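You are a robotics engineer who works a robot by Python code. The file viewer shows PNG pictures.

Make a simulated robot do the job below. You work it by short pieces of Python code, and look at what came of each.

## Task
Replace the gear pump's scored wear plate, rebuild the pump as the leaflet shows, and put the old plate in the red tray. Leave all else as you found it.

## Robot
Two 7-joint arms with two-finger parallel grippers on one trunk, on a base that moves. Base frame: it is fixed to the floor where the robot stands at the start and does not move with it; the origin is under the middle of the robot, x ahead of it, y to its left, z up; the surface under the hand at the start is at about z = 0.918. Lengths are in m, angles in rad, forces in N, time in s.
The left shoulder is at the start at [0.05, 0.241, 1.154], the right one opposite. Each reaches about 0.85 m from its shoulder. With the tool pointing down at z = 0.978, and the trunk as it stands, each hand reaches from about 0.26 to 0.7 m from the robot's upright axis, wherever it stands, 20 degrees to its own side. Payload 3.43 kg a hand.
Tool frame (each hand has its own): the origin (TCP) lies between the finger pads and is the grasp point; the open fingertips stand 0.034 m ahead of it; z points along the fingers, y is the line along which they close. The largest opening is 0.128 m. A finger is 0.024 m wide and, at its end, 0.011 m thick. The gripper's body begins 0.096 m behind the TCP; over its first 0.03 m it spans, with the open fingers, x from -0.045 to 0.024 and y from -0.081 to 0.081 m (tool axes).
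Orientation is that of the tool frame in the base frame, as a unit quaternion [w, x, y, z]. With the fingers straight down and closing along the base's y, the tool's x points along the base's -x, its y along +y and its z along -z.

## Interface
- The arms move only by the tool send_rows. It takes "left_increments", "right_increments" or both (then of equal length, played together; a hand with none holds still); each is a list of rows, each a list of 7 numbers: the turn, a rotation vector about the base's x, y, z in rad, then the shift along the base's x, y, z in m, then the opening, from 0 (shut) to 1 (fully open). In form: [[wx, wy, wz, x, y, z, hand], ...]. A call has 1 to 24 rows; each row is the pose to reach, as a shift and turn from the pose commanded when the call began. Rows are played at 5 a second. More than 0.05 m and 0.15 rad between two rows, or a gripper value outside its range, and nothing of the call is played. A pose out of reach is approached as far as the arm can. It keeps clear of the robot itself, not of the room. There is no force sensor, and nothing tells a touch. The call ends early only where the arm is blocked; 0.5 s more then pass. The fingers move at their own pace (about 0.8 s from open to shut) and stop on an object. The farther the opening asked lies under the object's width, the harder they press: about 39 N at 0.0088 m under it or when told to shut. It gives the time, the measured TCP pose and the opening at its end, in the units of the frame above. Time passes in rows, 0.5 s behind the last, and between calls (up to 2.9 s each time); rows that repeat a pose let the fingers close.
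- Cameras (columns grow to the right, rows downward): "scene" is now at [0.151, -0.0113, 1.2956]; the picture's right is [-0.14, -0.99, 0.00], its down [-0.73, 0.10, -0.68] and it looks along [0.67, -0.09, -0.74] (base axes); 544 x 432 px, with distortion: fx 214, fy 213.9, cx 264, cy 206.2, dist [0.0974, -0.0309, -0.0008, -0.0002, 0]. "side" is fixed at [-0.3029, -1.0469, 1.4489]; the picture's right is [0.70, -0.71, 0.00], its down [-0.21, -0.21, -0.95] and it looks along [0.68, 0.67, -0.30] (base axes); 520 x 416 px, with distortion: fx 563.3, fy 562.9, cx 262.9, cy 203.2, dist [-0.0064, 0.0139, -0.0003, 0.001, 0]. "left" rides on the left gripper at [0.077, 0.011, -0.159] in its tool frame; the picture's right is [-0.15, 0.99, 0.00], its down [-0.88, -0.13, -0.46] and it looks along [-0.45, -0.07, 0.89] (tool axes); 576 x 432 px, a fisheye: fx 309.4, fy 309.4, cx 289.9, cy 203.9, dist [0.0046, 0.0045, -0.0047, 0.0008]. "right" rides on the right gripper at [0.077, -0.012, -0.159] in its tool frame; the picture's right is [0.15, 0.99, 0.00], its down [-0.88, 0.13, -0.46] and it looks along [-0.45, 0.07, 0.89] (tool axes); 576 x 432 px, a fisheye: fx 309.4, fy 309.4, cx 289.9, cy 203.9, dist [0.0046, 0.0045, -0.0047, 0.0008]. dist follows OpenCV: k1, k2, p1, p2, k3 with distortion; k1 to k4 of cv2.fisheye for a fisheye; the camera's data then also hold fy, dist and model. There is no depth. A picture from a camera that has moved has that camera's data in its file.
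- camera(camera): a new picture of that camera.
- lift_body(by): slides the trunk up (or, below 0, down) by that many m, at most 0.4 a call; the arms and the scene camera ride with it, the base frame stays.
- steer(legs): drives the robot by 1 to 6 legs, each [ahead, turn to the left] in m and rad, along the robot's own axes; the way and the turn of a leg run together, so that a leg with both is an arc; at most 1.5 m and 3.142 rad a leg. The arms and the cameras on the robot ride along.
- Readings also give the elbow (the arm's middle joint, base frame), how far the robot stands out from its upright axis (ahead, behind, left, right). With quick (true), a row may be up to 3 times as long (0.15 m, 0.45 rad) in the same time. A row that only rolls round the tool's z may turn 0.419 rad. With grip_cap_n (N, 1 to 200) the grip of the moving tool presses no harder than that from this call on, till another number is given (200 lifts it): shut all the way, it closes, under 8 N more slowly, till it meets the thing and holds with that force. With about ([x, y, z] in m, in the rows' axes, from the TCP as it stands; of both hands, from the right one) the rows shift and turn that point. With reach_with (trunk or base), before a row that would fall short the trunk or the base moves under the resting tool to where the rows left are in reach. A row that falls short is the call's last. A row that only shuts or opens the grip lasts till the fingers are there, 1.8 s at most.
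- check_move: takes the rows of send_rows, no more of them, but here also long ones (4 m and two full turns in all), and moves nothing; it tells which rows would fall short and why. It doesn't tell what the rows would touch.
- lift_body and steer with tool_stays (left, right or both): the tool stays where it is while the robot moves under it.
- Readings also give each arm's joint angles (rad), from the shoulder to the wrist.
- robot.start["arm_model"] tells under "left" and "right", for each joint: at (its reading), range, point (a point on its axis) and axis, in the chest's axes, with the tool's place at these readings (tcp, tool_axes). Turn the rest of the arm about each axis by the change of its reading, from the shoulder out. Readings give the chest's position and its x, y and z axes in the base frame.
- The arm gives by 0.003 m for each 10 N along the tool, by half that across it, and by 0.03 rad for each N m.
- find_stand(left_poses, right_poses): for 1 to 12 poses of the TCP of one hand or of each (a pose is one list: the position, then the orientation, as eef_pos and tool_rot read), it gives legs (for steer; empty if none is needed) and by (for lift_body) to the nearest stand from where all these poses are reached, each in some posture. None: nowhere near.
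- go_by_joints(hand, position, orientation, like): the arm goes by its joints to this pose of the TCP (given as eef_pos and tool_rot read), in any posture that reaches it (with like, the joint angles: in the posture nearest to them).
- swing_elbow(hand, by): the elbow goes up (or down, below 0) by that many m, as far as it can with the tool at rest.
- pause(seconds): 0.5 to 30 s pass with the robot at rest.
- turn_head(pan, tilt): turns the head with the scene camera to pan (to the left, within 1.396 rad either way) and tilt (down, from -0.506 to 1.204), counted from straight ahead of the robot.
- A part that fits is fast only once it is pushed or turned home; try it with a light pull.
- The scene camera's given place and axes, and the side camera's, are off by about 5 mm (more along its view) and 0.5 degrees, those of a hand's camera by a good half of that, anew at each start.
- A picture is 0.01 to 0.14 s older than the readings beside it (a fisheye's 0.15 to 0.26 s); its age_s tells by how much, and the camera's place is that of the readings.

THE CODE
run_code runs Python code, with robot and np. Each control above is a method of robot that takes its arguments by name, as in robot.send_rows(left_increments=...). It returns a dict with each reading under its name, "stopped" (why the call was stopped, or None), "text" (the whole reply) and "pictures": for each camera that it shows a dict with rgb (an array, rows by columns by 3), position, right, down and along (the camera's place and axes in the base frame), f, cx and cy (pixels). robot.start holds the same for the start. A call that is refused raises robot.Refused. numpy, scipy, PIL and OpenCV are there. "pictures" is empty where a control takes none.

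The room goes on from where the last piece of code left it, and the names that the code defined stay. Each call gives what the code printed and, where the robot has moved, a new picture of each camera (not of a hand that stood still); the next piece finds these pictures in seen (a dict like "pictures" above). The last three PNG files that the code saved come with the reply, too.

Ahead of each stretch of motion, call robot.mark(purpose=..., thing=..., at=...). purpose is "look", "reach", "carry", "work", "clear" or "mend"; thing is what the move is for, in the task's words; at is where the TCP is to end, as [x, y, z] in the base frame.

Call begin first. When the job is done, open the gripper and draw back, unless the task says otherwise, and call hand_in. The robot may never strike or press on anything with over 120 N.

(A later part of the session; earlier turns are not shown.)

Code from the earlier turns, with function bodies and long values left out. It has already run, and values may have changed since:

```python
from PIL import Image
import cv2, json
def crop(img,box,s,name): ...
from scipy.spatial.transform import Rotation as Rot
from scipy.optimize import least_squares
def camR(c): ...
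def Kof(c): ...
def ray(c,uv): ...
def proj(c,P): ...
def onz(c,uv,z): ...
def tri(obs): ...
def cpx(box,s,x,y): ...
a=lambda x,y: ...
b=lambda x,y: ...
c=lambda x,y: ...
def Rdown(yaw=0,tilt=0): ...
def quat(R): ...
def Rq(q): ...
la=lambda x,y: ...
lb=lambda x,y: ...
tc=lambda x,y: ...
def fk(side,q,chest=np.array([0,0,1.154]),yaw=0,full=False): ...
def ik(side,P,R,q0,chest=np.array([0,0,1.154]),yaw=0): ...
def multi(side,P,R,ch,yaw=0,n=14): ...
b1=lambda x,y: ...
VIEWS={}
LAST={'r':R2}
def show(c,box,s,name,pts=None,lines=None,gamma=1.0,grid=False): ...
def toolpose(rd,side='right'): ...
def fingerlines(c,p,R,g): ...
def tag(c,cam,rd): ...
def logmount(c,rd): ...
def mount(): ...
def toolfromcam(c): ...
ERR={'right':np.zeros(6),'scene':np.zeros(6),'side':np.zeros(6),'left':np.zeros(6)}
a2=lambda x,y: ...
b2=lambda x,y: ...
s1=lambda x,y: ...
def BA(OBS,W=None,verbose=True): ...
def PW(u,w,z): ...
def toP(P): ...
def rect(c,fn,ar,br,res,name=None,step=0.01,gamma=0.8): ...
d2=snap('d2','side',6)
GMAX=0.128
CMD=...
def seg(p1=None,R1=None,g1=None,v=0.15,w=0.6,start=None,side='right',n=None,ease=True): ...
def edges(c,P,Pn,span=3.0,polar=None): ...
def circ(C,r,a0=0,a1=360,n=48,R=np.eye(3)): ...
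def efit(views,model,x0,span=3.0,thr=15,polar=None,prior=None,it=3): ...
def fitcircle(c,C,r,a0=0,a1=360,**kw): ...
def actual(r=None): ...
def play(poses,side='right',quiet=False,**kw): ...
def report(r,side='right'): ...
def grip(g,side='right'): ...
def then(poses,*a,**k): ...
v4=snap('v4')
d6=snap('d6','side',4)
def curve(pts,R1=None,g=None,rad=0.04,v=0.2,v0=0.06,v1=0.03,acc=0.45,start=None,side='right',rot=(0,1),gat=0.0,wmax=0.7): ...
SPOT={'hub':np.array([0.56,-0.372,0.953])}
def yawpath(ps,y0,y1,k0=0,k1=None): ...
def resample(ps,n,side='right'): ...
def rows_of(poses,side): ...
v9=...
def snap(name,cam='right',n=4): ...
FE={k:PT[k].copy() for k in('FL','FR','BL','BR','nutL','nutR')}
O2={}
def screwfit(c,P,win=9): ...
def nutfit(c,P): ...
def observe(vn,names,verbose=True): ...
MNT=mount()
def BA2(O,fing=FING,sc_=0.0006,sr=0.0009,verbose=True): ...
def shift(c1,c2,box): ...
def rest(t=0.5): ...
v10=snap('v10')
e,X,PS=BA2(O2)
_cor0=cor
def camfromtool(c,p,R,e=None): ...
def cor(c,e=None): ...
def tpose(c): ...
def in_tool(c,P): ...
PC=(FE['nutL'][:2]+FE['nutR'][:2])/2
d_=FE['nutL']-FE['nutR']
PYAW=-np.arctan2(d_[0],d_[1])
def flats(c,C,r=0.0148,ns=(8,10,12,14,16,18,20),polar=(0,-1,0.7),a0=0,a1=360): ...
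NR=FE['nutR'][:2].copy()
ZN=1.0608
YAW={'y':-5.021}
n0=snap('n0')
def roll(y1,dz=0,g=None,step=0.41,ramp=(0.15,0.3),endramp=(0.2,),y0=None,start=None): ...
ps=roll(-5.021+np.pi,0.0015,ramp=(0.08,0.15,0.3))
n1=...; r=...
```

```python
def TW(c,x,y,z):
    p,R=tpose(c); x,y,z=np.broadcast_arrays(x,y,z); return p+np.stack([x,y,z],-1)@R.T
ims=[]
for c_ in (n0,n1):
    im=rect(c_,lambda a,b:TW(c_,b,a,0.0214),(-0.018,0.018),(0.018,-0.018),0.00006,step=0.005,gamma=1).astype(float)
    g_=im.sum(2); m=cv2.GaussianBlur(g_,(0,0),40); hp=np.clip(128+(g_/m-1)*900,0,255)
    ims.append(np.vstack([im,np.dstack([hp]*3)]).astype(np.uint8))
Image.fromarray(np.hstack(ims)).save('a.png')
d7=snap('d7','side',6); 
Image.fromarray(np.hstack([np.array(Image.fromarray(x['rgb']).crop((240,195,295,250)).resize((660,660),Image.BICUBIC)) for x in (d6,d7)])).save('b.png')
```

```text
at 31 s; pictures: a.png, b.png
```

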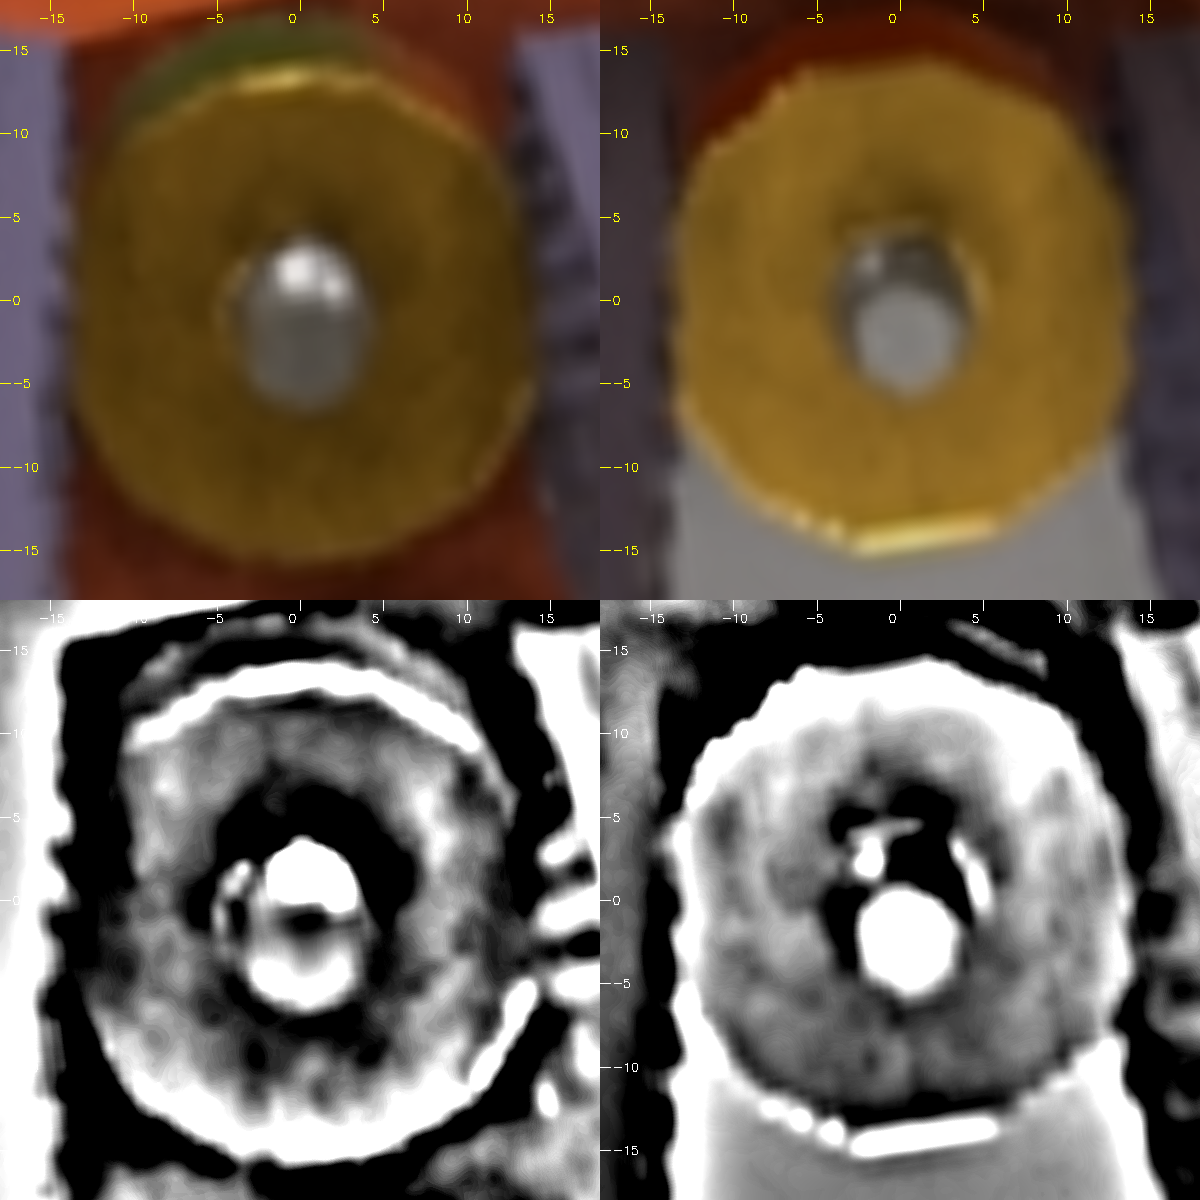

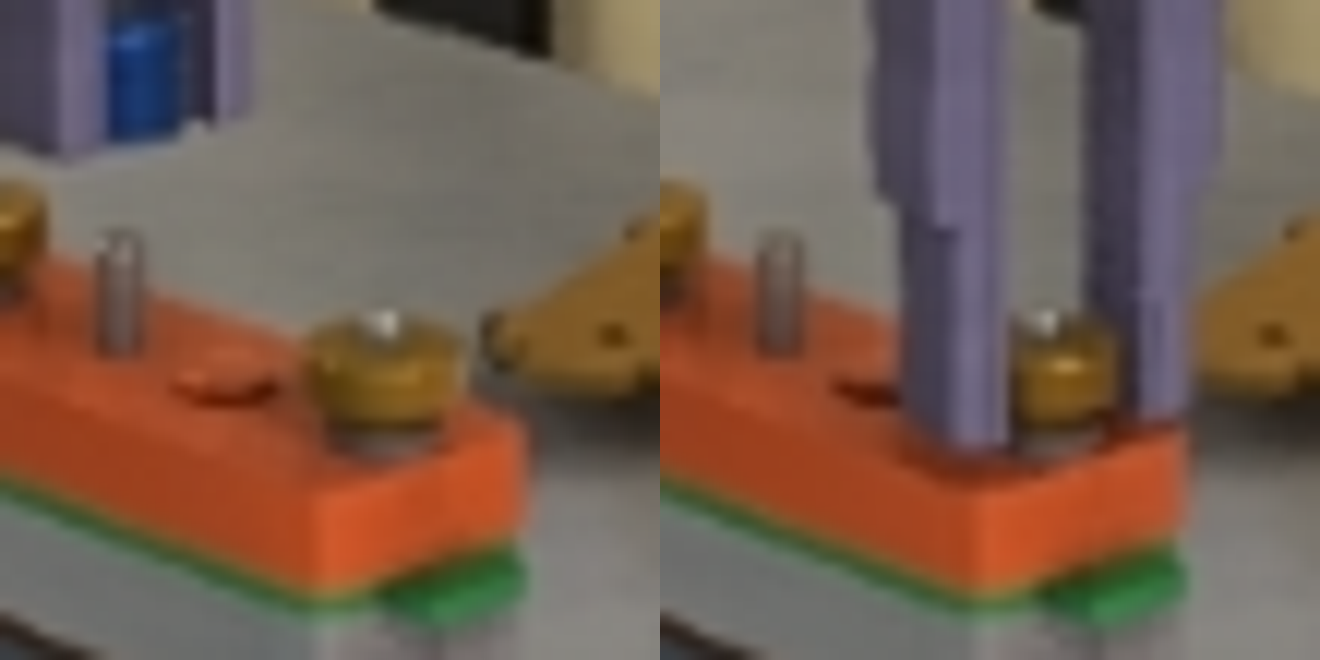

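```python
import matplotlib; matplotlib.use('Agg'); import matplotlib.pyplot as plt
fig,ax=plt.subplots(2,2,figsize=(14,10))
for A,cols in zip(ax.ravel(),[(271,273),(273,275),(275,277),(249,251)]):
    for x,ls in((d2,':'),(d6,'-'),(d7,'--')):
        pr=x['f32'][212:240,cols[0]:cols[1]].mean(1)
        for k,col in enumerate('rgb'): A.plot(np.arange(212,240),pr[:,k],ls,color=col)
    A.grid(); A.set_title(str(cols))
plt.tight_layout(); plt.savefig('a.png',dpi=80)
```

```text
Traceback (most recent call last):
  File "code33", line 2, in <module>
    import matplotlib; matplotlib.use('Agg'); import matplotlib.pyplot as plt
    ^^^^^^^^^^^^^^^^^
ModuleNotFoundError: No module named 'matplotlib'
at 31 s; pictures: none, as the robot has not moved
```

```python
for cols in [(271,273),(273,275)]:
    print(cols)
    for y in range(217,236): print(y,*[x['f32'][y,cols[0]:cols[1]].mean(0).round().astype(int) for x in (d2,d6,d7)])
```

```text
(271, 273)
217 [117 115 108] [117 115 108] [118 116 108]
218 [117 115 107] [116 114 106] [117 115 107]
219 [118 115 106] [117 114 106] [119 116 108]
220 [118 113 104] [119 114 104] [116 112 103]
221 [156 149 137] [156 150 138] [145 140 130]
222 [142 133 117] [140 132 116] [120 110  98]
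223 [101  86  62] [99 85 62] [84 69 46]
224 [104  81  43] [100  78  41] [102  77  38]
225 [122  91  39] [120  89  38] [125  93  42]
226 [133  99  38] [133  99  39] [115  80  25]
227 [122  86  25] [122  87  26] [116  80  26]
228 [121  86  29] [120  87  29] [114  80  30]
229 [109  79  31] [110  79  31] [98 68 27]
230 [78 55 21] [78 54 21] [71 49 21]
231 [88 69 51] [88 69 52] [81 64 50]
232 [103  77  67] [102  76  66] [96 74 66]
233 [118  68  53] [117  68  53] [105  62  48]
234 [157  75  46] [156  75  47] [138  62  36]
235 [194  88  50] [193  88  49] [187  86  49]
(273, 275)
217 [116 114 107] [116 114 107] [116 113 110]
218 [116 114 107] [115 113 106] [115 113 108]
219 [118 115 107] [117 115 106] [116 112 107]
220 [121 115 104] [120 115 104] [117 112 104]
221 [115 104  87] [114 105  87] [97 87 74]
222 [107  91  65] [104  88  63] [80 66 45]
223 [106  83  47] [100  79  44] [83 62 31]
224 [110  82  34] [106  78  33] [110  81  35]
225 [135 100  42] [133  98  42] [163 127  69]
226 [147 108  44] [146 108  44] [124  85  24]
227 [132  91  27] [132  92  28] [122  83  24]
228 [131  92  33] [130  92  33] [120  84  32]
229 [117  83  35] [116  83  35] [99 68 28]
230 [76 50 18] [75 50 18] [69 45 20]
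231 [92 70 52] [92 70 52] [88 67 54]
232 [116  82  69] [116  82  69] [112  79  68]
233 [140  79  57] [140  78  58] [135  74  55]
234 [175  84  51] [175  83  51] [175  83  52]
235 [188  80  40] [187  80  40] [191  83  43]
at 31 s; pictures: none, as the robot has not moved
```

```python
r=play(roll(0.53,0.0003)); YAW['y']=0.53; TURN={'R':0.53+5.021}
r=rest(); n2=snap('n2'); n2['contact']=True; d8=snap('d8','side',6)
def nutview(cs,name='a.png',z=0.0214):
    Image.fromarray(np.hstack([rect(c_,lambda a,b:TW(c_,b,a,z),(-0.018,0.018),(0.02,-0.018),0.00008,step=0.005,gamma=0.9) for c_ in cs])).save(name)
def sideview(cs,name='b.png',box=(250,200,295,245),s=10):
    Image.fromarray(np.hstack([np.array(Image.fromarray(x['rgb']).crop(box).resize(((box[2]-box[0])*s,(box[3]-box[1])*s),Image.BICUBIC)) for x in cs])).save(name)
nutview((n0,n1,n2)); sideview((d6,d7,d8))
```

```text
t=32.6 cmd [ 0.5559 -0.2345  1.0626] d(mm) [ 0.2 -0.8 -1.3] rd [ 1.3  0.7 -1.3] drot [-0.9  0.4  5.5] gap 0.027 q [ 1.95  0.86 -1.6   1.81 -1.26  1.76 -2.71] chest z 1.155
at 33 s; pictures: scene, right, side, a.png, b.png
```

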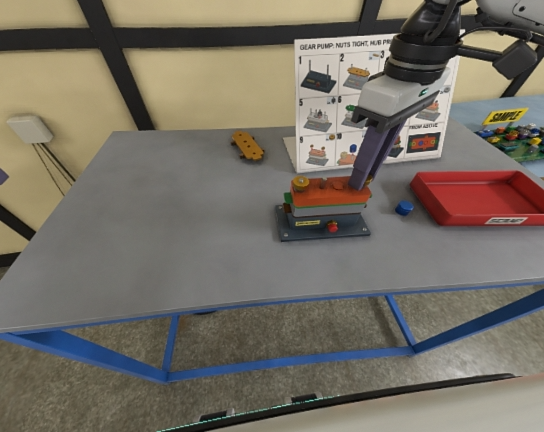

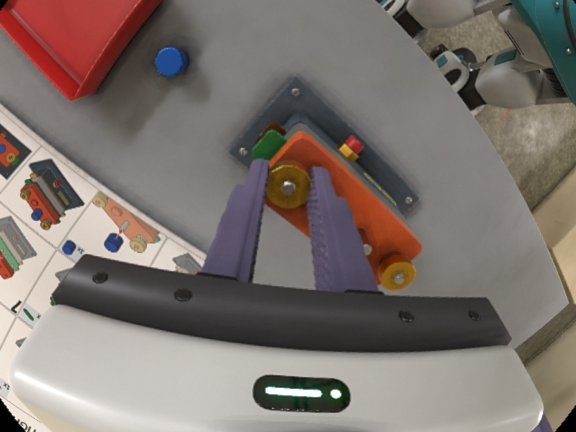

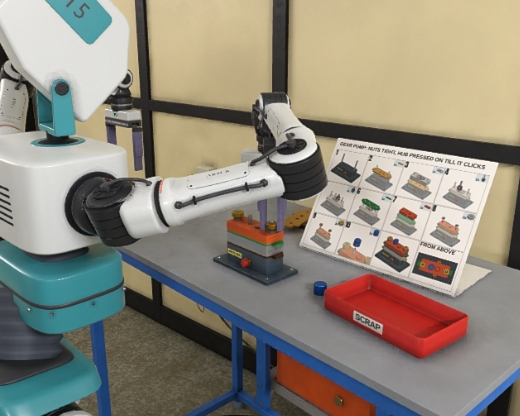

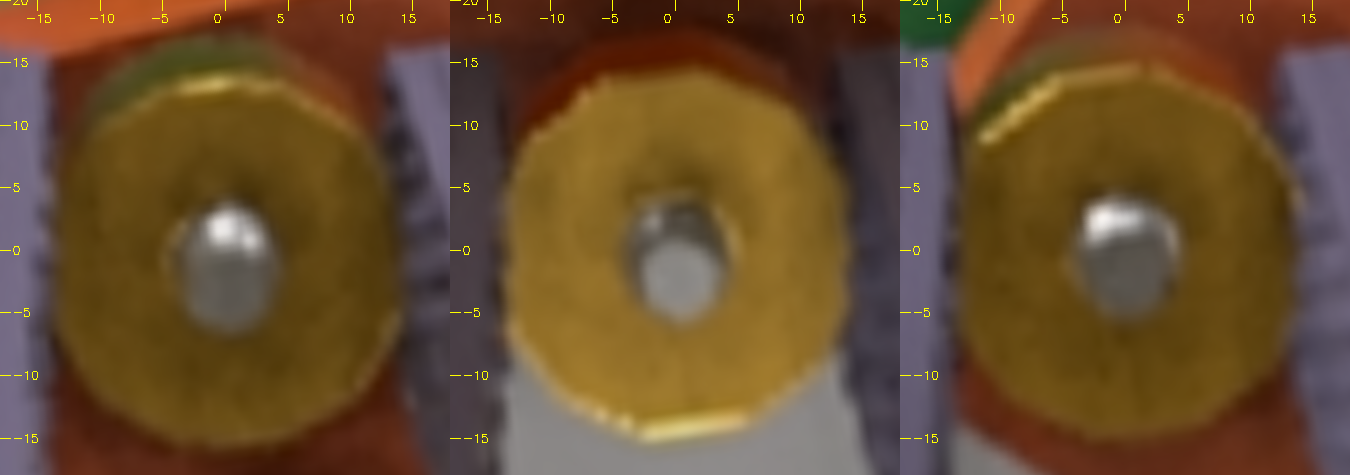

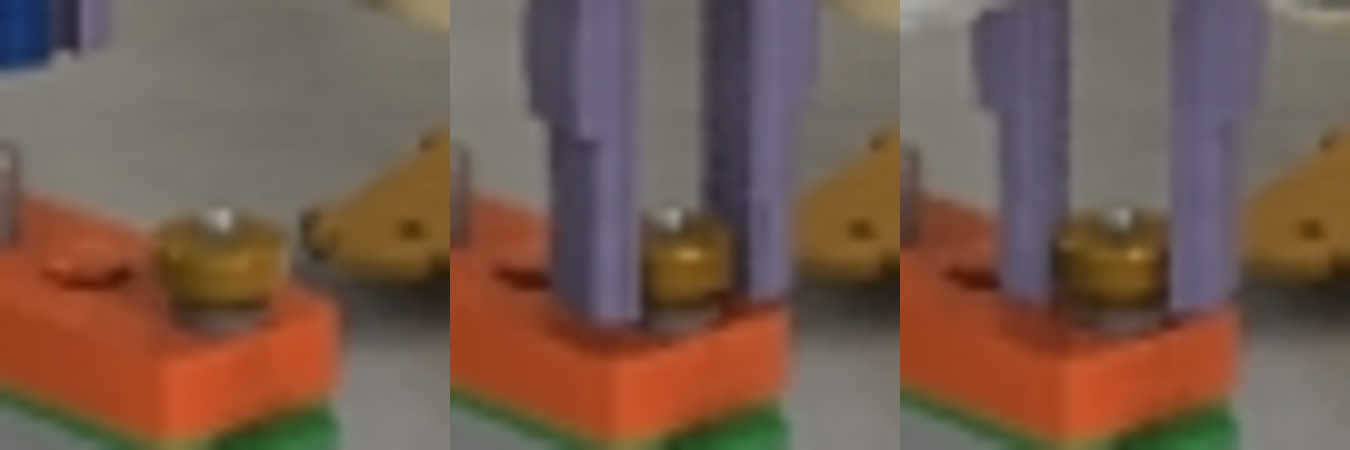

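```python
def locate(c,names,sp=0.001,sr=0.002,verbose=True,extra=None):
    obs={}
    c.pop('pose',None)
    for k in names:
        f_=screwfit(c,FE[k]) if k in('FL','FR','BL','BR') else nutfit(c,FE[k]); obs[k]=(FE[k],proj(cor(c),f_[0]))
    if extra: obs.update(extra)
    pc,Rc=c['cmd']
    def f(d):
        cc=camfromtool(c,pc+d[:3],Rot.from_rotvec(d[3:]).as_matrix()@Rc)
        return np.concatenate([d[:3]/sp,d[3:]/sr]+[(proj(cc,P)-uv)/0.15 for P,uv in obs.values()])
    s=least_squares(f,np.zeros(6),x_scale=0.001,loss='soft_l1',f_scale=2); d=s.x
    c['pose']=(pc+d[:3],Rot.from_rotvec(d[3:]).as_matrix()@Rc); c['obs']={k:x[1] for k,x in obs.items()}
    if verbose: print('pose-cmd',(d*1000).round(1),'sd',(np.sqrt(np.diag(np.linalg.inv(s.jac.T@s.jac)))*1000).round(1),'res',(s.fun[6:]*0.15).round(1))
    return d
locate(n2,['FR','BR','FL','nutL']); locate(n0,['FR','BR'])
def nutrise(c,N):
    f_=nutfit(c,np.r_[N,FE['nutR'][2]]); cc=cor(c); d=f_[0]-cc['position']; 
    t=np.dot(N-cc['position'][:2],d[:2])/np.dot(d[:2],d[:2]); P=cc['position']+t*d
    return round((P[2]-FE['nutR'][2])*1000,2),(P[:2]-N)*1000,f_[1:]
print(nutrise(n0,NR),nutrise(n2,NR))
for y in range(220,234): print(y,*[x['f32'][y,271:275].mean(0).round().astype(int) for x in (d6,d7,d8)])
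```

```text
pose-cmd [ 0.2  0.2 -1.1 -1.1  0.8  2.7] sd [0.2 0.2 0.2 1.6 1.4 1.1] res [ 0.2  0.  -0.1  0.1  0.1 -0.3 -0.1  0. ]
pose-cmd [-0.  -1.   0.5 -0.5  0.2 -1.3] sd [0.3 0.3 0.6 2.  1.9 1.7] res [ 0.1  0.1 -0.1 -0.1]
(np.float64(0.32), array([-0.1151,  0.0205]), (np.float64(0.014885659181154073), 0.46, 35)) (np.float64(1.4), array([ 0.0198, -0.0255]), (np.float64(0.014943593265224861), 0.37, 37))
220 [119 114 104] [116 112 103] [117 110  99]
221 [135 127 112] [121 113 102] [118 109  93]
222 [122 110  89] [100  88  72] [99 85 64]
223 [100  82  53] [84 65 38] [85 66 36]
224 [103  78  37] [106  79  37] [101  74  30]
225 [126  94  40] [144 110  55] [139 105  51]
226 [140 104  42] [120  83  25] [117  81  24]
227 [127  89  27] [119  82  25] [117  80  26]
228 [126  90  31] [117  82  31] [115  81  32]
229 [113  81  33] [98 68 27] [87 59 20]
230 [77 52 20] [70 47 21] [66 45 20]
231 [90 69 52] [85 66 52] [82 65 52]
232 [109  79  68] [104  77  67] [99 74 66]
233 [129  73  55] [120  68  52] [112  62  47]
at 33 s; pictures: none, as the robot has not moved
```

```python
PITCH=0.00125; YA,YB=-5.09,0.67; GO=0.041/GMAX
def unscrew(side,N,bias=0.002):
    z=ZN+PITCH*TURN[side]/(2*np.pi)
    play(grip(GO),quiet=True)
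    play(roll(YA,z-CMD['right']['p'][2],ramp=(0.25,),endramp=(0.25,0.08)),quiet=True); YAW['y']=YA
    play(grip(0),quiet=True)
    r=play(roll(YB,PITCH*(YB-YA)/(2*np.pi)+bias,ramp=(0.2,),endramp=(0.25,0.06))); YAW['y']=YB; TURN[side]+=YB-YA
    rest(); c=snap('n%d'%len(VIEWS)); c['contact']=True; return c
n3=unscrew('R',NR); locate(n3,['FR','BR','FL','nutL']); print(TURN,nutrise(n3,NR))
d9=snap('d9','side',6); nutview((n0,n2,n3)); sideview((d6,d8,d9))
```

```text
t=41.7 cmd [ 0.5559 -0.2345  1.0651] d(mm) [-0.8 -1.3 -2.3] rd [ 0.1 -0.1 -2. ] drot [-2.2  2.9 -2.1] gap 0.0268 q [ 1.95  0.86 -1.59  1.8  -1.26  1.78 -2.84] chest z 1.153
pose-cmd [-0.7 -1.  -2.4 -2.1  4.7 -3.4] sd [0.2 0.3 0.2 1.9 1.8 1.3] res [ 0.4 -0.1 -0.1  0.1 -0.1 -0.2 -0.1  0.1]
{'R': 11.311} (np.float64(2.77), array([ 0.2558, -0.2492]), (np.float64(0.014988989926710336), 0.44, 38))
at 42 s; pictures: scene, right, side, a.png, b.png
```

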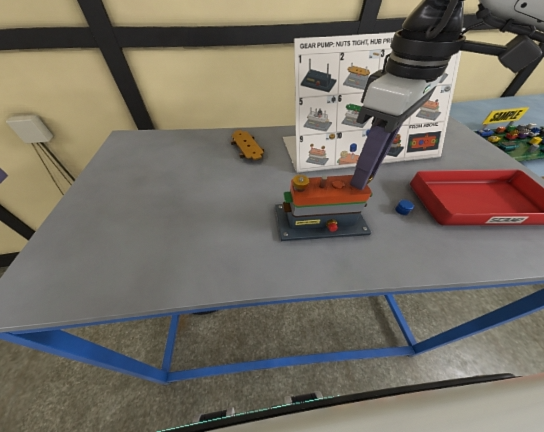

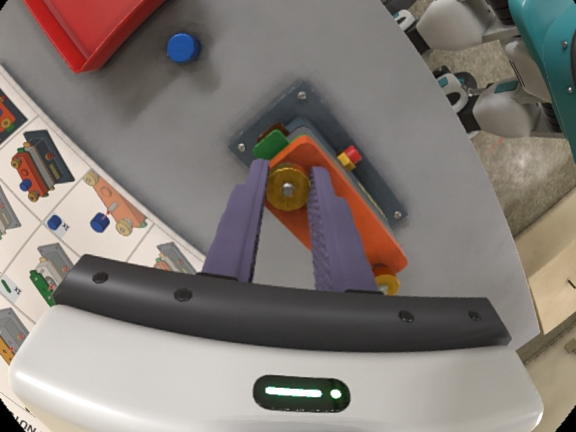

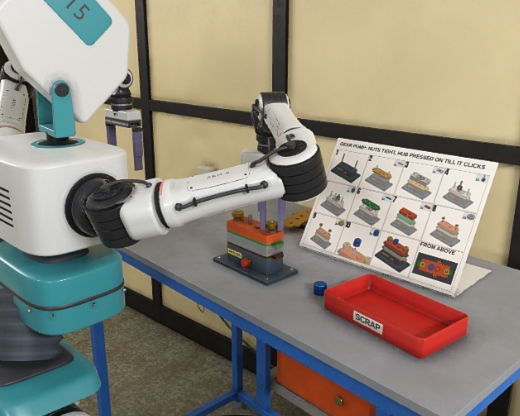

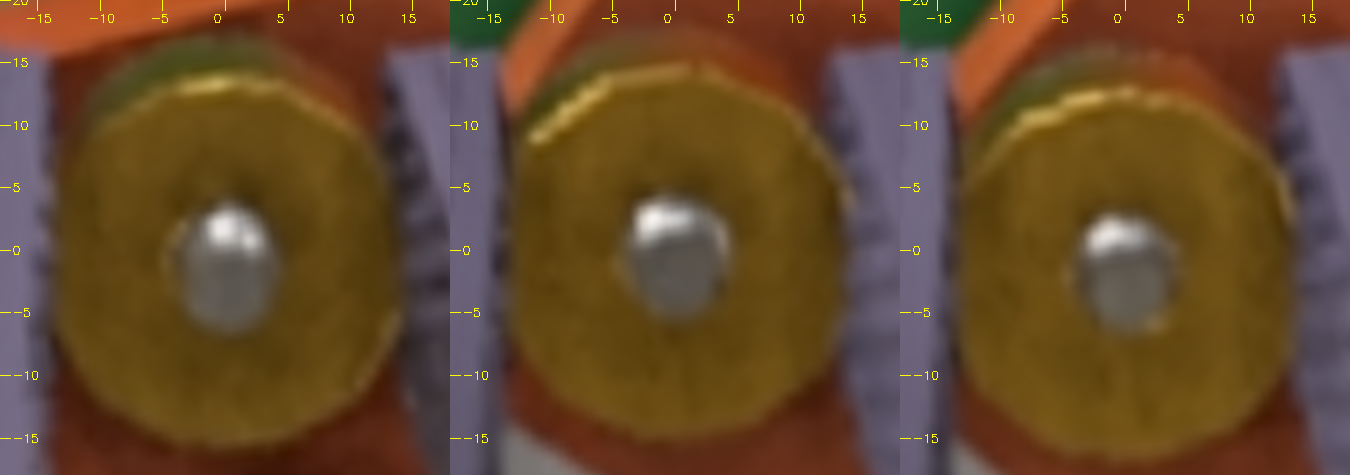

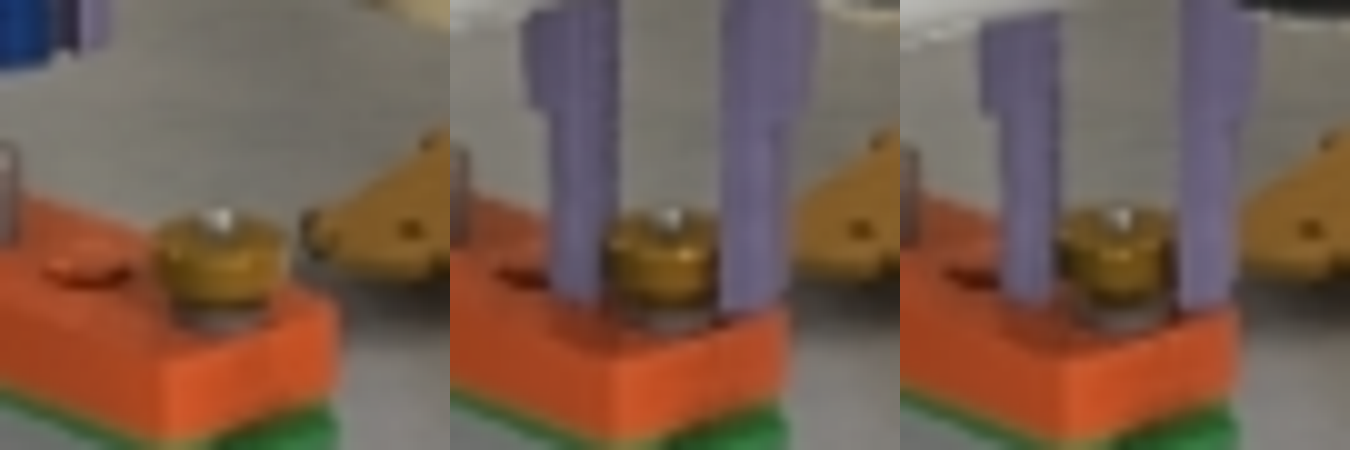

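```python
cs=[]
for k in range(2):
    c_=unscrew('R',NR); d=locate(c_,['FR','BR','FL','nutL']); print(TURN,nutrise(c_,NR)); cs.append(c_)
    if d[2]>-0.0012: print('free?'); break
d10=snap('d10','side',6); nutview([n3]+cs); sideview((d6,d9,d10))
```

```text
t=50.9 cmd [ 0.5559 -0.2345  1.0662] d(mm) [ 0.2 -0.2 -1.3] rd [ 0.4  0.6 -1.4] drot [-0.2  3.6 -1.8] gap 0.0286 q [ 1.94  0.86 -1.57  1.8  -1.26  1.79 -2.84] chest z 1.1524
pose-cmd [-1.1 -0.8 -1.9 -0.6  2.  -6.5] sd [0.2 0.2 0.2 1.6 1.4 1.1] res [ 0.  -0.1  0.1 -0.  -0.1 -0.  -0.   0.1]
{'R': 17.070999999999998} (np.float64(3.08), array([-0.1346,  0.132 ]), (np.float64(0.015106295900245472), 0.35, 41))
t=60.1 cmd [ 0.5559 -0.2345  1.0673] d(mm) [ 0.5 -0.8 -3. ] rd [-0.1  0.2 -2.5] drot [-1.9  5.  -0.6] gap 0.0286 q [ 1.94  0.86 -1.58  1.8  -1.26  1.78 -2.84] chest z 1.1536
pose-cmd [-1.2 -1.2 -3.  -2.8  5.2 -2.8] sd [0.2 0.3 0.2 2.  1.8 1.2] res [ 0.1 -0.2  0.1  0.1 -0.2 -0.2 -0.1  0.1]
{'R': 22.830999999999996} (np.float64(4.5), array([ 0.095 , -0.0925]), (np.float64(0.015183166092432485), 0.38, 43))
at 61 s; pictures: scene, side, a.png, b.png
```

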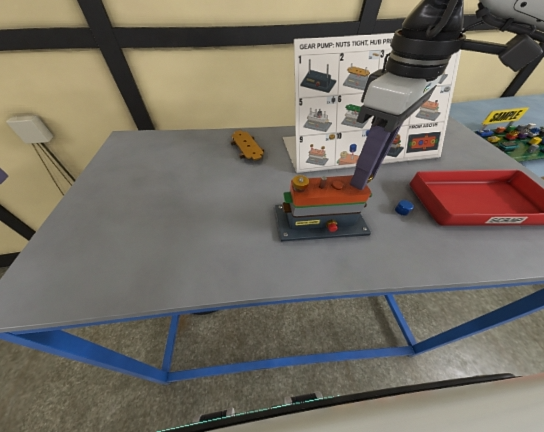

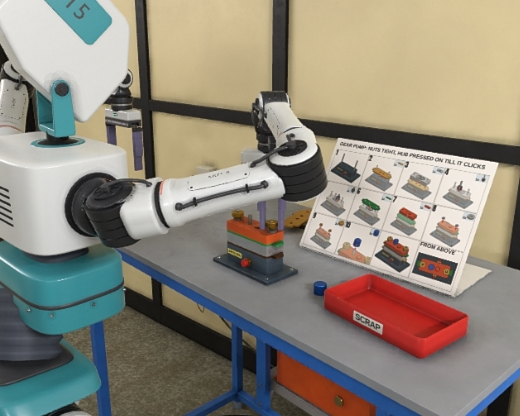

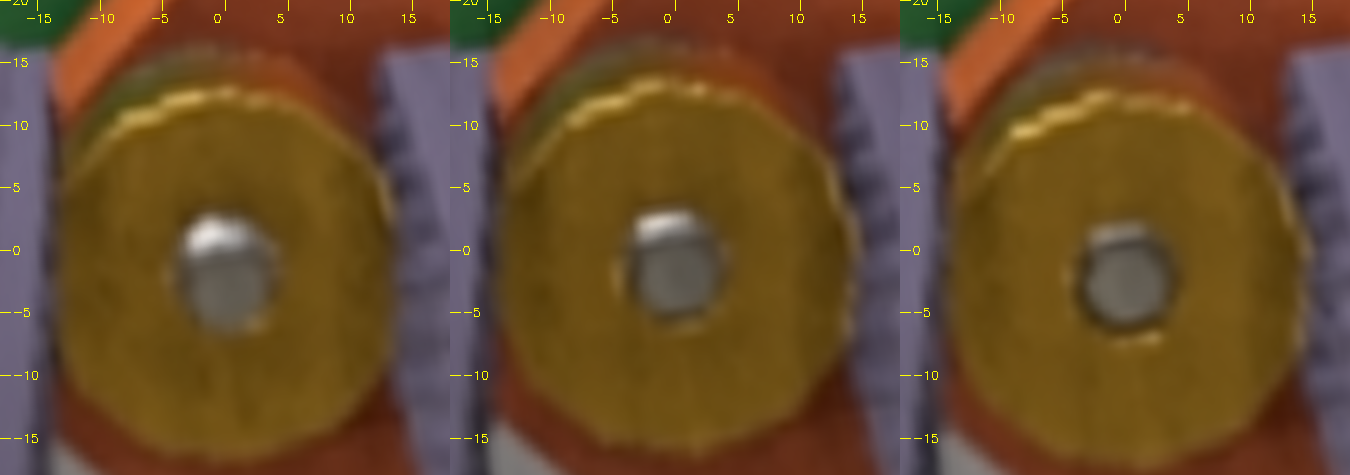

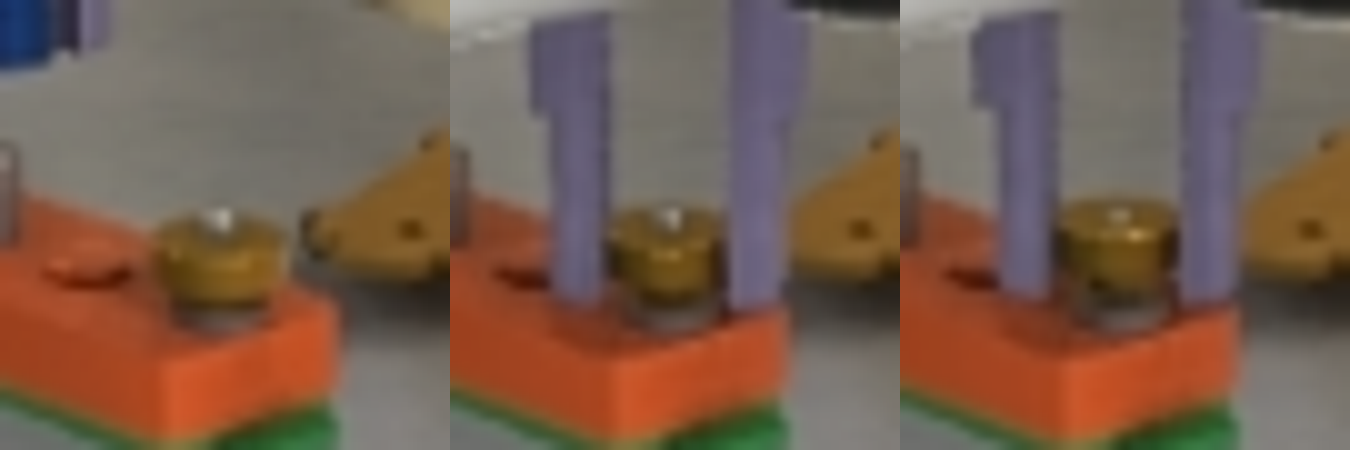

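```python
def locate(c,names,sp=0.001,sr=0.002,verbose=True,extra=None,syaw=None):
    obs={}
    c.pop('pose',None)
    for k in names:
        f_=screwfit(c,FE[k]) if k in('FL','FR','BL','BR') else nutfit(c,FE[k]); obs[k]=(FE[k],proj(cor(c),f_[0]))
    if extra: obs.update(extra)
    pc,Rc=c['cmd']; sg=np.array([sp]*3+[sr,sr,syaw or sr])
    def f(d):
        cc=camfromtool(c,pc+d[:3],Rot.from_rotvec(d[3:]).as_matrix()@Rc)
        return np.concatenate([d/sg]+[(proj(cc,P)-uv)/0.15 for P,uv in obs.values()])
    s=least_squares(f,np.zeros(6),x_scale=0.001,loss='soft_l1',f_scale=2); d=s.x
    c['pose']=(pc+d[:3],Rot.from_rotvec(d[3:]).as_matrix()@Rc); c['obs']={k:x[1] for k,x in obs.items()}
    if verbose: print('pose-cmd',(d*1000).round(1),'sd',(np.sqrt(np.diag(np.linalg.inv(s.jac.T@s.jac)))*1000).round(1),'res',(s.fun[6:]*0.15).round(1))
    return d
def nut_in_tool(c,zt):
    p,R=tpose(c); f_=nutfit(c,p+R@np.array([0,0,zt])); return in_tool(c,f_[0]),f_
z=ZN+PITCH*TURN['R']/(2*np.pi)
play(grip(GO),quiet=True)
r=play(roll(YA,z-CMD['right']['p'][2],ramp=(0.25,),endramp=(0.25,0.08))); YAW['y']=YA
m0=snap('m0'); print(nut_in_tool(m0,0.0214)); locate(m0,['FR','BR'],syaw=0.03)
nutview([m0]); 
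rect(m0,lambda a,b:PW(a,b,1.0394+0.0045),(-0.035,-0.08),(0.022,-0.022),0.00005,'b.png',step=0.005);
```

```text
t=65.0 cmd [ 0.5559 -0.2345  1.0653] d(mm) [ 0.5 -0.8 -1.4] rd [ 0.4 -0.   0.7] drot [-3.1 -1.1 -1.9] gap 0.0406 q [ 2.4   0.76 -2.19  1.8  -1.02  1.47  2.78] chest z 1.1538
(array([-0.0017,  0.0003,  0.0214]), (array([ 0.5563, -0.2328,  1.0439]), np.float64(0.014917600277755405), 0.29, 41))
pose-cmd [-0.2 -1.8  0.1 -0.8  0.1 -3.8] sd [0.3 0.3 0.6 2.  1.9 2.7] res [ 0. -0. -0. -0.]
at 65 s; pictures: scene, right, side, a.png, b.png
```

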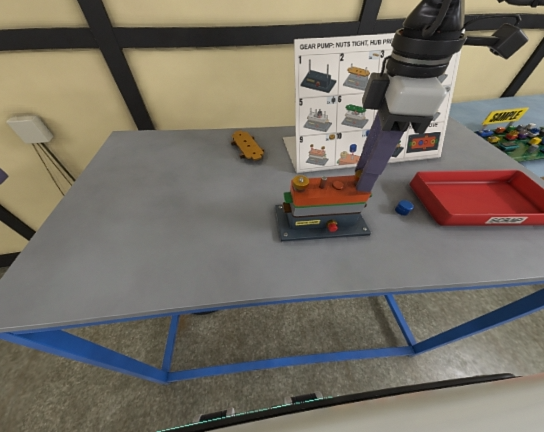

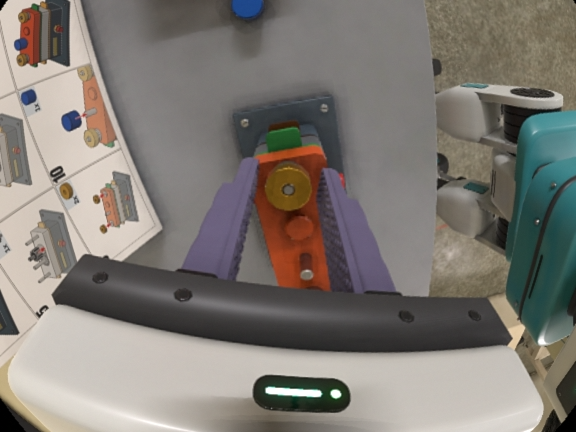

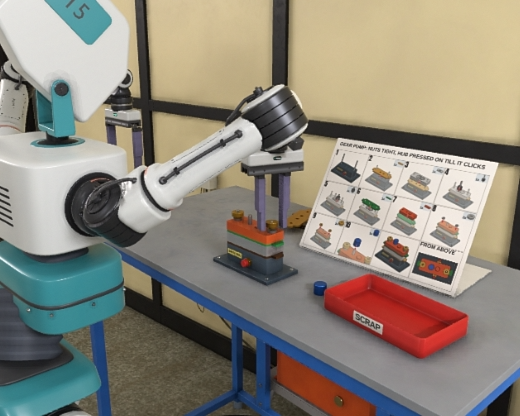

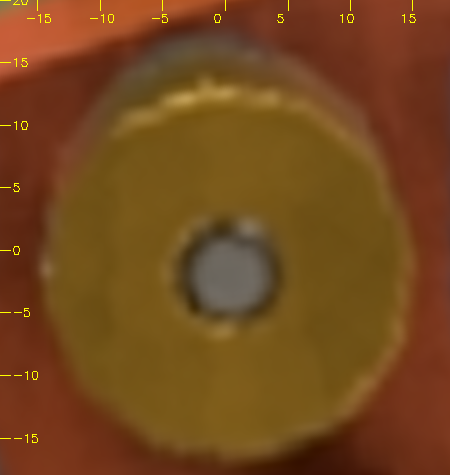

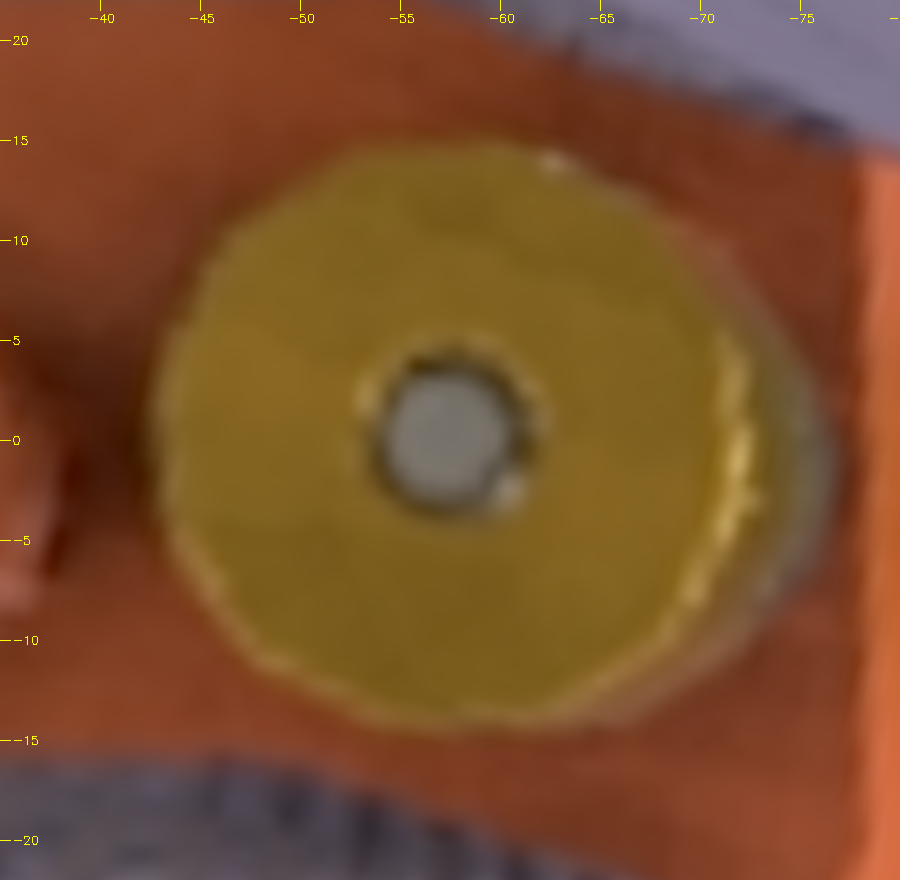

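```python
OFFA={'R':np.array([0.0003,0.0015]),'L':np.array([0.0003,0.0015])}
def rollto(y1,p1,**kw):
    ps=roll(y1,0,**kw); p0=CMD['right']['p']; y0=YAW['y']; out=[]; ys=y0
    Rp=CMD['right']['R']
    for p,R,g in ps:
        ys+=Rot.from_matrix(R@Rp.T).as_rotvec()[2]; Rp=R
        out.append((p0+(np.array(p1)-p0)*(ys-y0)/(y1-y0),R,g))
    return out
def stroke(side,N,bias=0.0025):
    z=ZN+PITCH*(TURN[side]+YB-YA)/(2*np.pi)
    r=play(rollto(YB,[N[0],N[1],z+bias],ramp=(0.2,),endramp=(0.25,0.06)),quiet=True); YAW['y']=YB; TURN[side]+=YB-YA
    c=snap('n%d'%len(VIEWS),n=2); c['contact']=True; return c
def rewind(side,N):
    z=ZN+PITCH*TURN[side]/(2*np.pi)
    play(grip(GO),quiet=True)
    play(rollto(YA,np.r_[N+OFFA[side],z],ramp=(0.25,),endramp=(0.25,0.08)),quiet=True); YAW['y']=YA
    play(grip(0),quiet=True)
def status(c,side,N,names):
    d=locate(c,names,syaw=0.03,verbose=False); z0=FE['nutR'][2]+PITCH*TURN[side]/(2*np.pi)
    f_=nutfit(c,np.r_[N,z0]); cc=cor(c); dd=f_[0]-cc['position']; t=np.dot(N-cc['position'][:2],dd[:2])/np.dot(dd[:2],dd[:2]); P=cc['position']+t*dd
    print('turns %.2f'%(TURN[side]/2/np.pi),'hand-cmd',(d[:3]*1000).round(1),'rd z %.1f'%((c['rd']['right_eef_pos'][2]-c['cmd'][0][2])*1000),'nut rise %.1f (thread %.1f)'%((P[2]-FE['nutR'][2])*1000,(z0-FE['nutR'][2])*1000),'in tool',(in_tool(c,P)*1000).round(1),'gap',c['rd']['right_finger_gap'])
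    return d[2]>-0.0012
p=CMD['right']['p']+np.r_[OFFA['R'],0]
play([(p,CMD['right']['R'],GO),(p,CMD['right']['R'],0)],quiet=True)
if LAST['r']['right_finger_gap']>0.03: play(grip(0),quiet=True)
cs=[]
for k in range(3):
    if k: rewind('R',NR)
    c_=stroke('R',NR); cs.append(c_)
    if status(c_,'R',NR,['FR','BR','FL']): print('free?'); break
d11=snap('d11','side',4); nutview(cs); sideview((d6,d10,d11))
```

```text
turns 4.55 hand-cmd [ 0.7  0.  -0.1] rd z -1.0 nut rise 8.1 (thread 5.7) in tool [ 0.5 -0.  21.4] gap 0.0269
free?
at 69 s; pictures: scene, right, side, a.png, b.png
```

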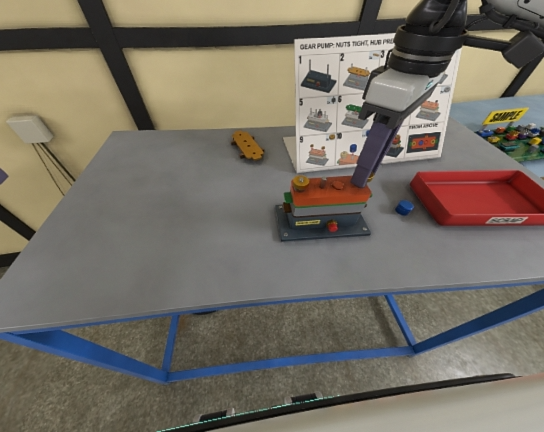

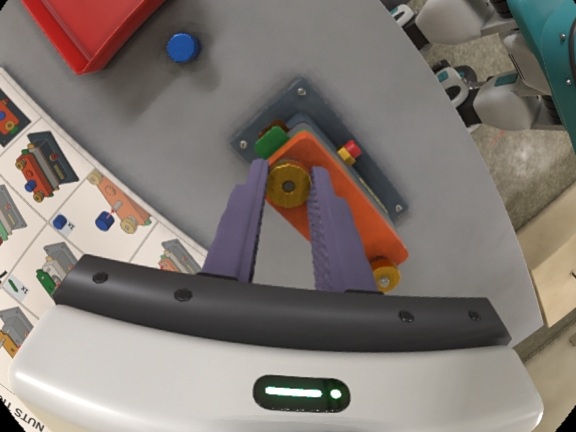

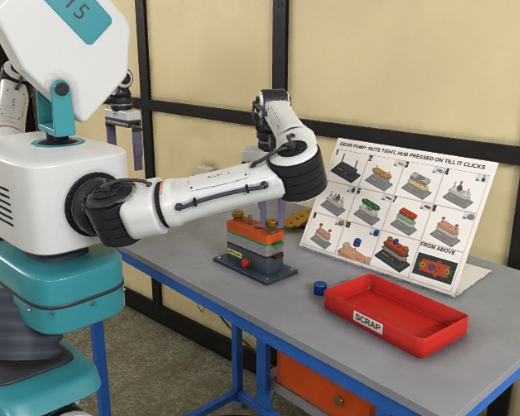

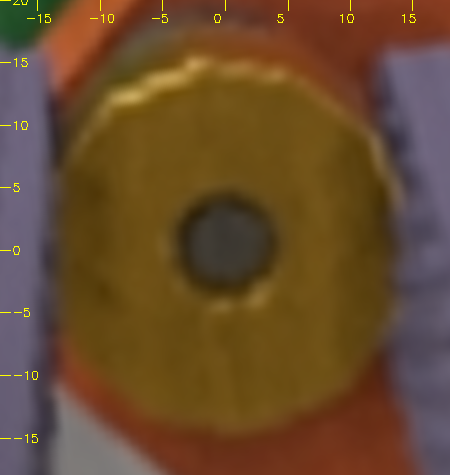

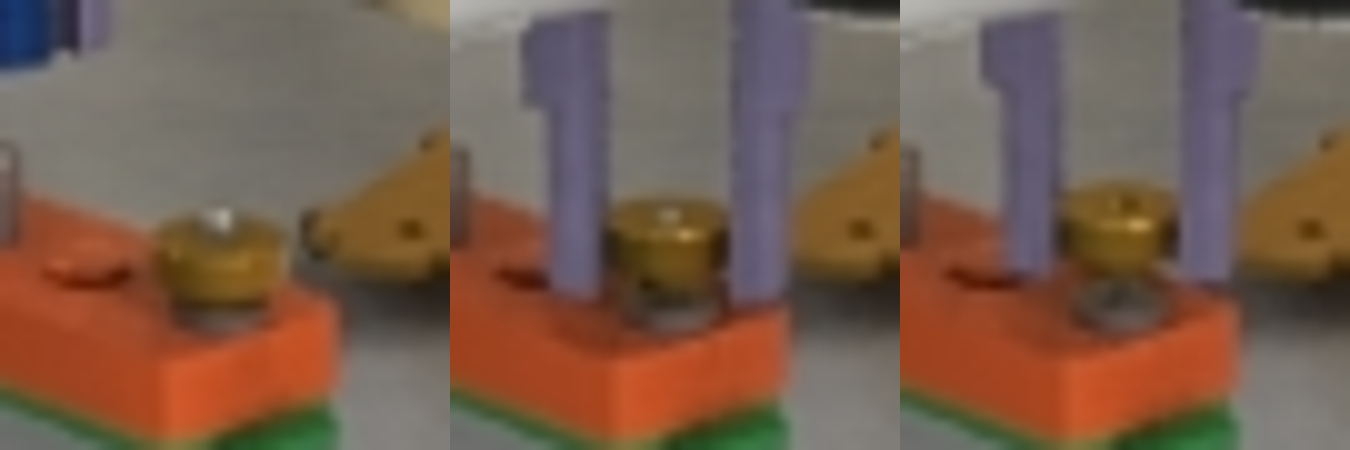

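```python
Y0=-np.pi/2+PYAW; RP=Rdown(Y0); ZT=0.918
SPOT['nutR']=np.array([0.48,-0.365,ZT+0.015+0.0212])
q=SPOT['nutR']; p=CMD['right']['p'].copy()
robot.mark(purpose='carry',thing='right nut',at=q.tolist())
ps=seg(p+[0,0,0.018],v=0.04,ease=False)
ps+=curve([[p[0],p[1],1.108],[q[0],q[1],1.10],q+[0,0,0.003]],R1=RP,rad=[0.02,0.07],start=ps[-1],rot=(0,0.9),wmax=0.72)
ps=then(ps,q,n=1); print(len(ps))
r=play(ps); YAW['y']=Y0
e0=snap('e0')
robot.mark(purpose='clear',thing='right nut',at=(q+[0,0,0.03]).tolist())
r=play(grip(GO),quiet=True); e1=snap('e1')
print(nut_in_tool(e0,0.0214),nut_in_tool(e1,0.0214)); nutview([e0,e1])
```

```text
22
t=74.2 cmd [ 0.48   -0.365   0.9542] d(mm) [ 0.6 -0.2 -1.1] rd [-1.2  0.  -0.9] drot [0.2 1.5 4.5] gap 0.0269 q [ 1.86  1.41 -1.76  2.12 -1.48  1.63 -0.82] chest z 1.1558
(array([ 0.0002, -0.0002,  0.0214]), (array([ 0.4798, -0.3648,  0.9328]), np.float64(0.014617046084602308), 0.47, 45)) (array([ 0.0012, -0.0003,  0.0214]), (array([ 0.4798, -0.3638,  0.9328]), np.float64(0.014539471918830218), 0.25, 48))
at 75 s; pictures: scene, right, side, a.png
```

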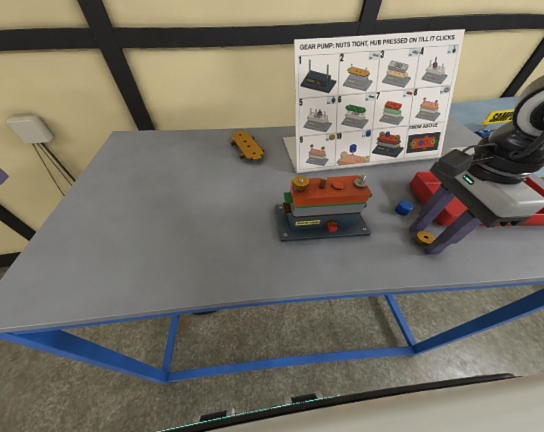

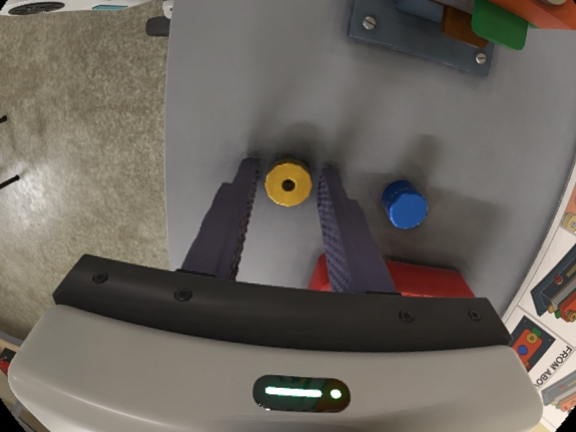

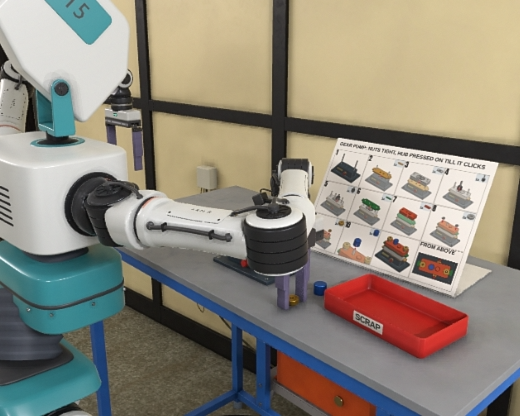

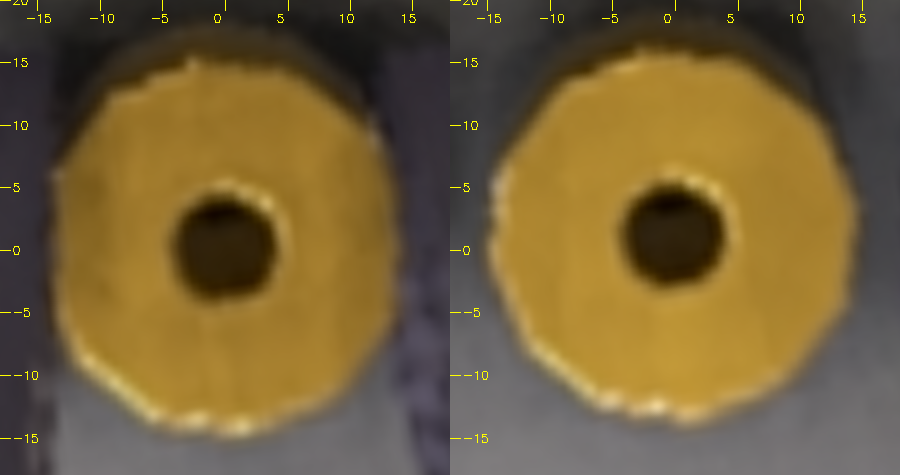

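```python
p=CMD['right']['p'].copy()
robot.mark(purpose='reach',thing='right washer',at=[NR[0],NR[1],1.055])
ps=curve([[p[0],p[1],1.10],[NR[0],NR[1],1.10],[NR[0],NR[1],1.066]],g=0.038/GMAX,gat=0.3,rad=[0.06,0.025],v1=0.015)
r=play(ps); rest()
w0=snap('w0'); show(w0,(200,0,380,240),5,'a.png',gamma=0.8)
d12=snap('d12','side',6); sideview((d6,d12),s=14)
```

```text
t=77.5 cmd [ 0.5559 -0.2345  1.066 ] d(mm) [-0.1  1.   0.7] rd [-0.3  1.4  0.7] drot [ 1.1 -0.6  1.4] gap 0.0379 q [ 2.04  0.86 -1.7   1.8  -1.22  1.72 -0.58] chest z 1.1553
at 78 s; pictures: scene, right, side, a.png, b.png
```

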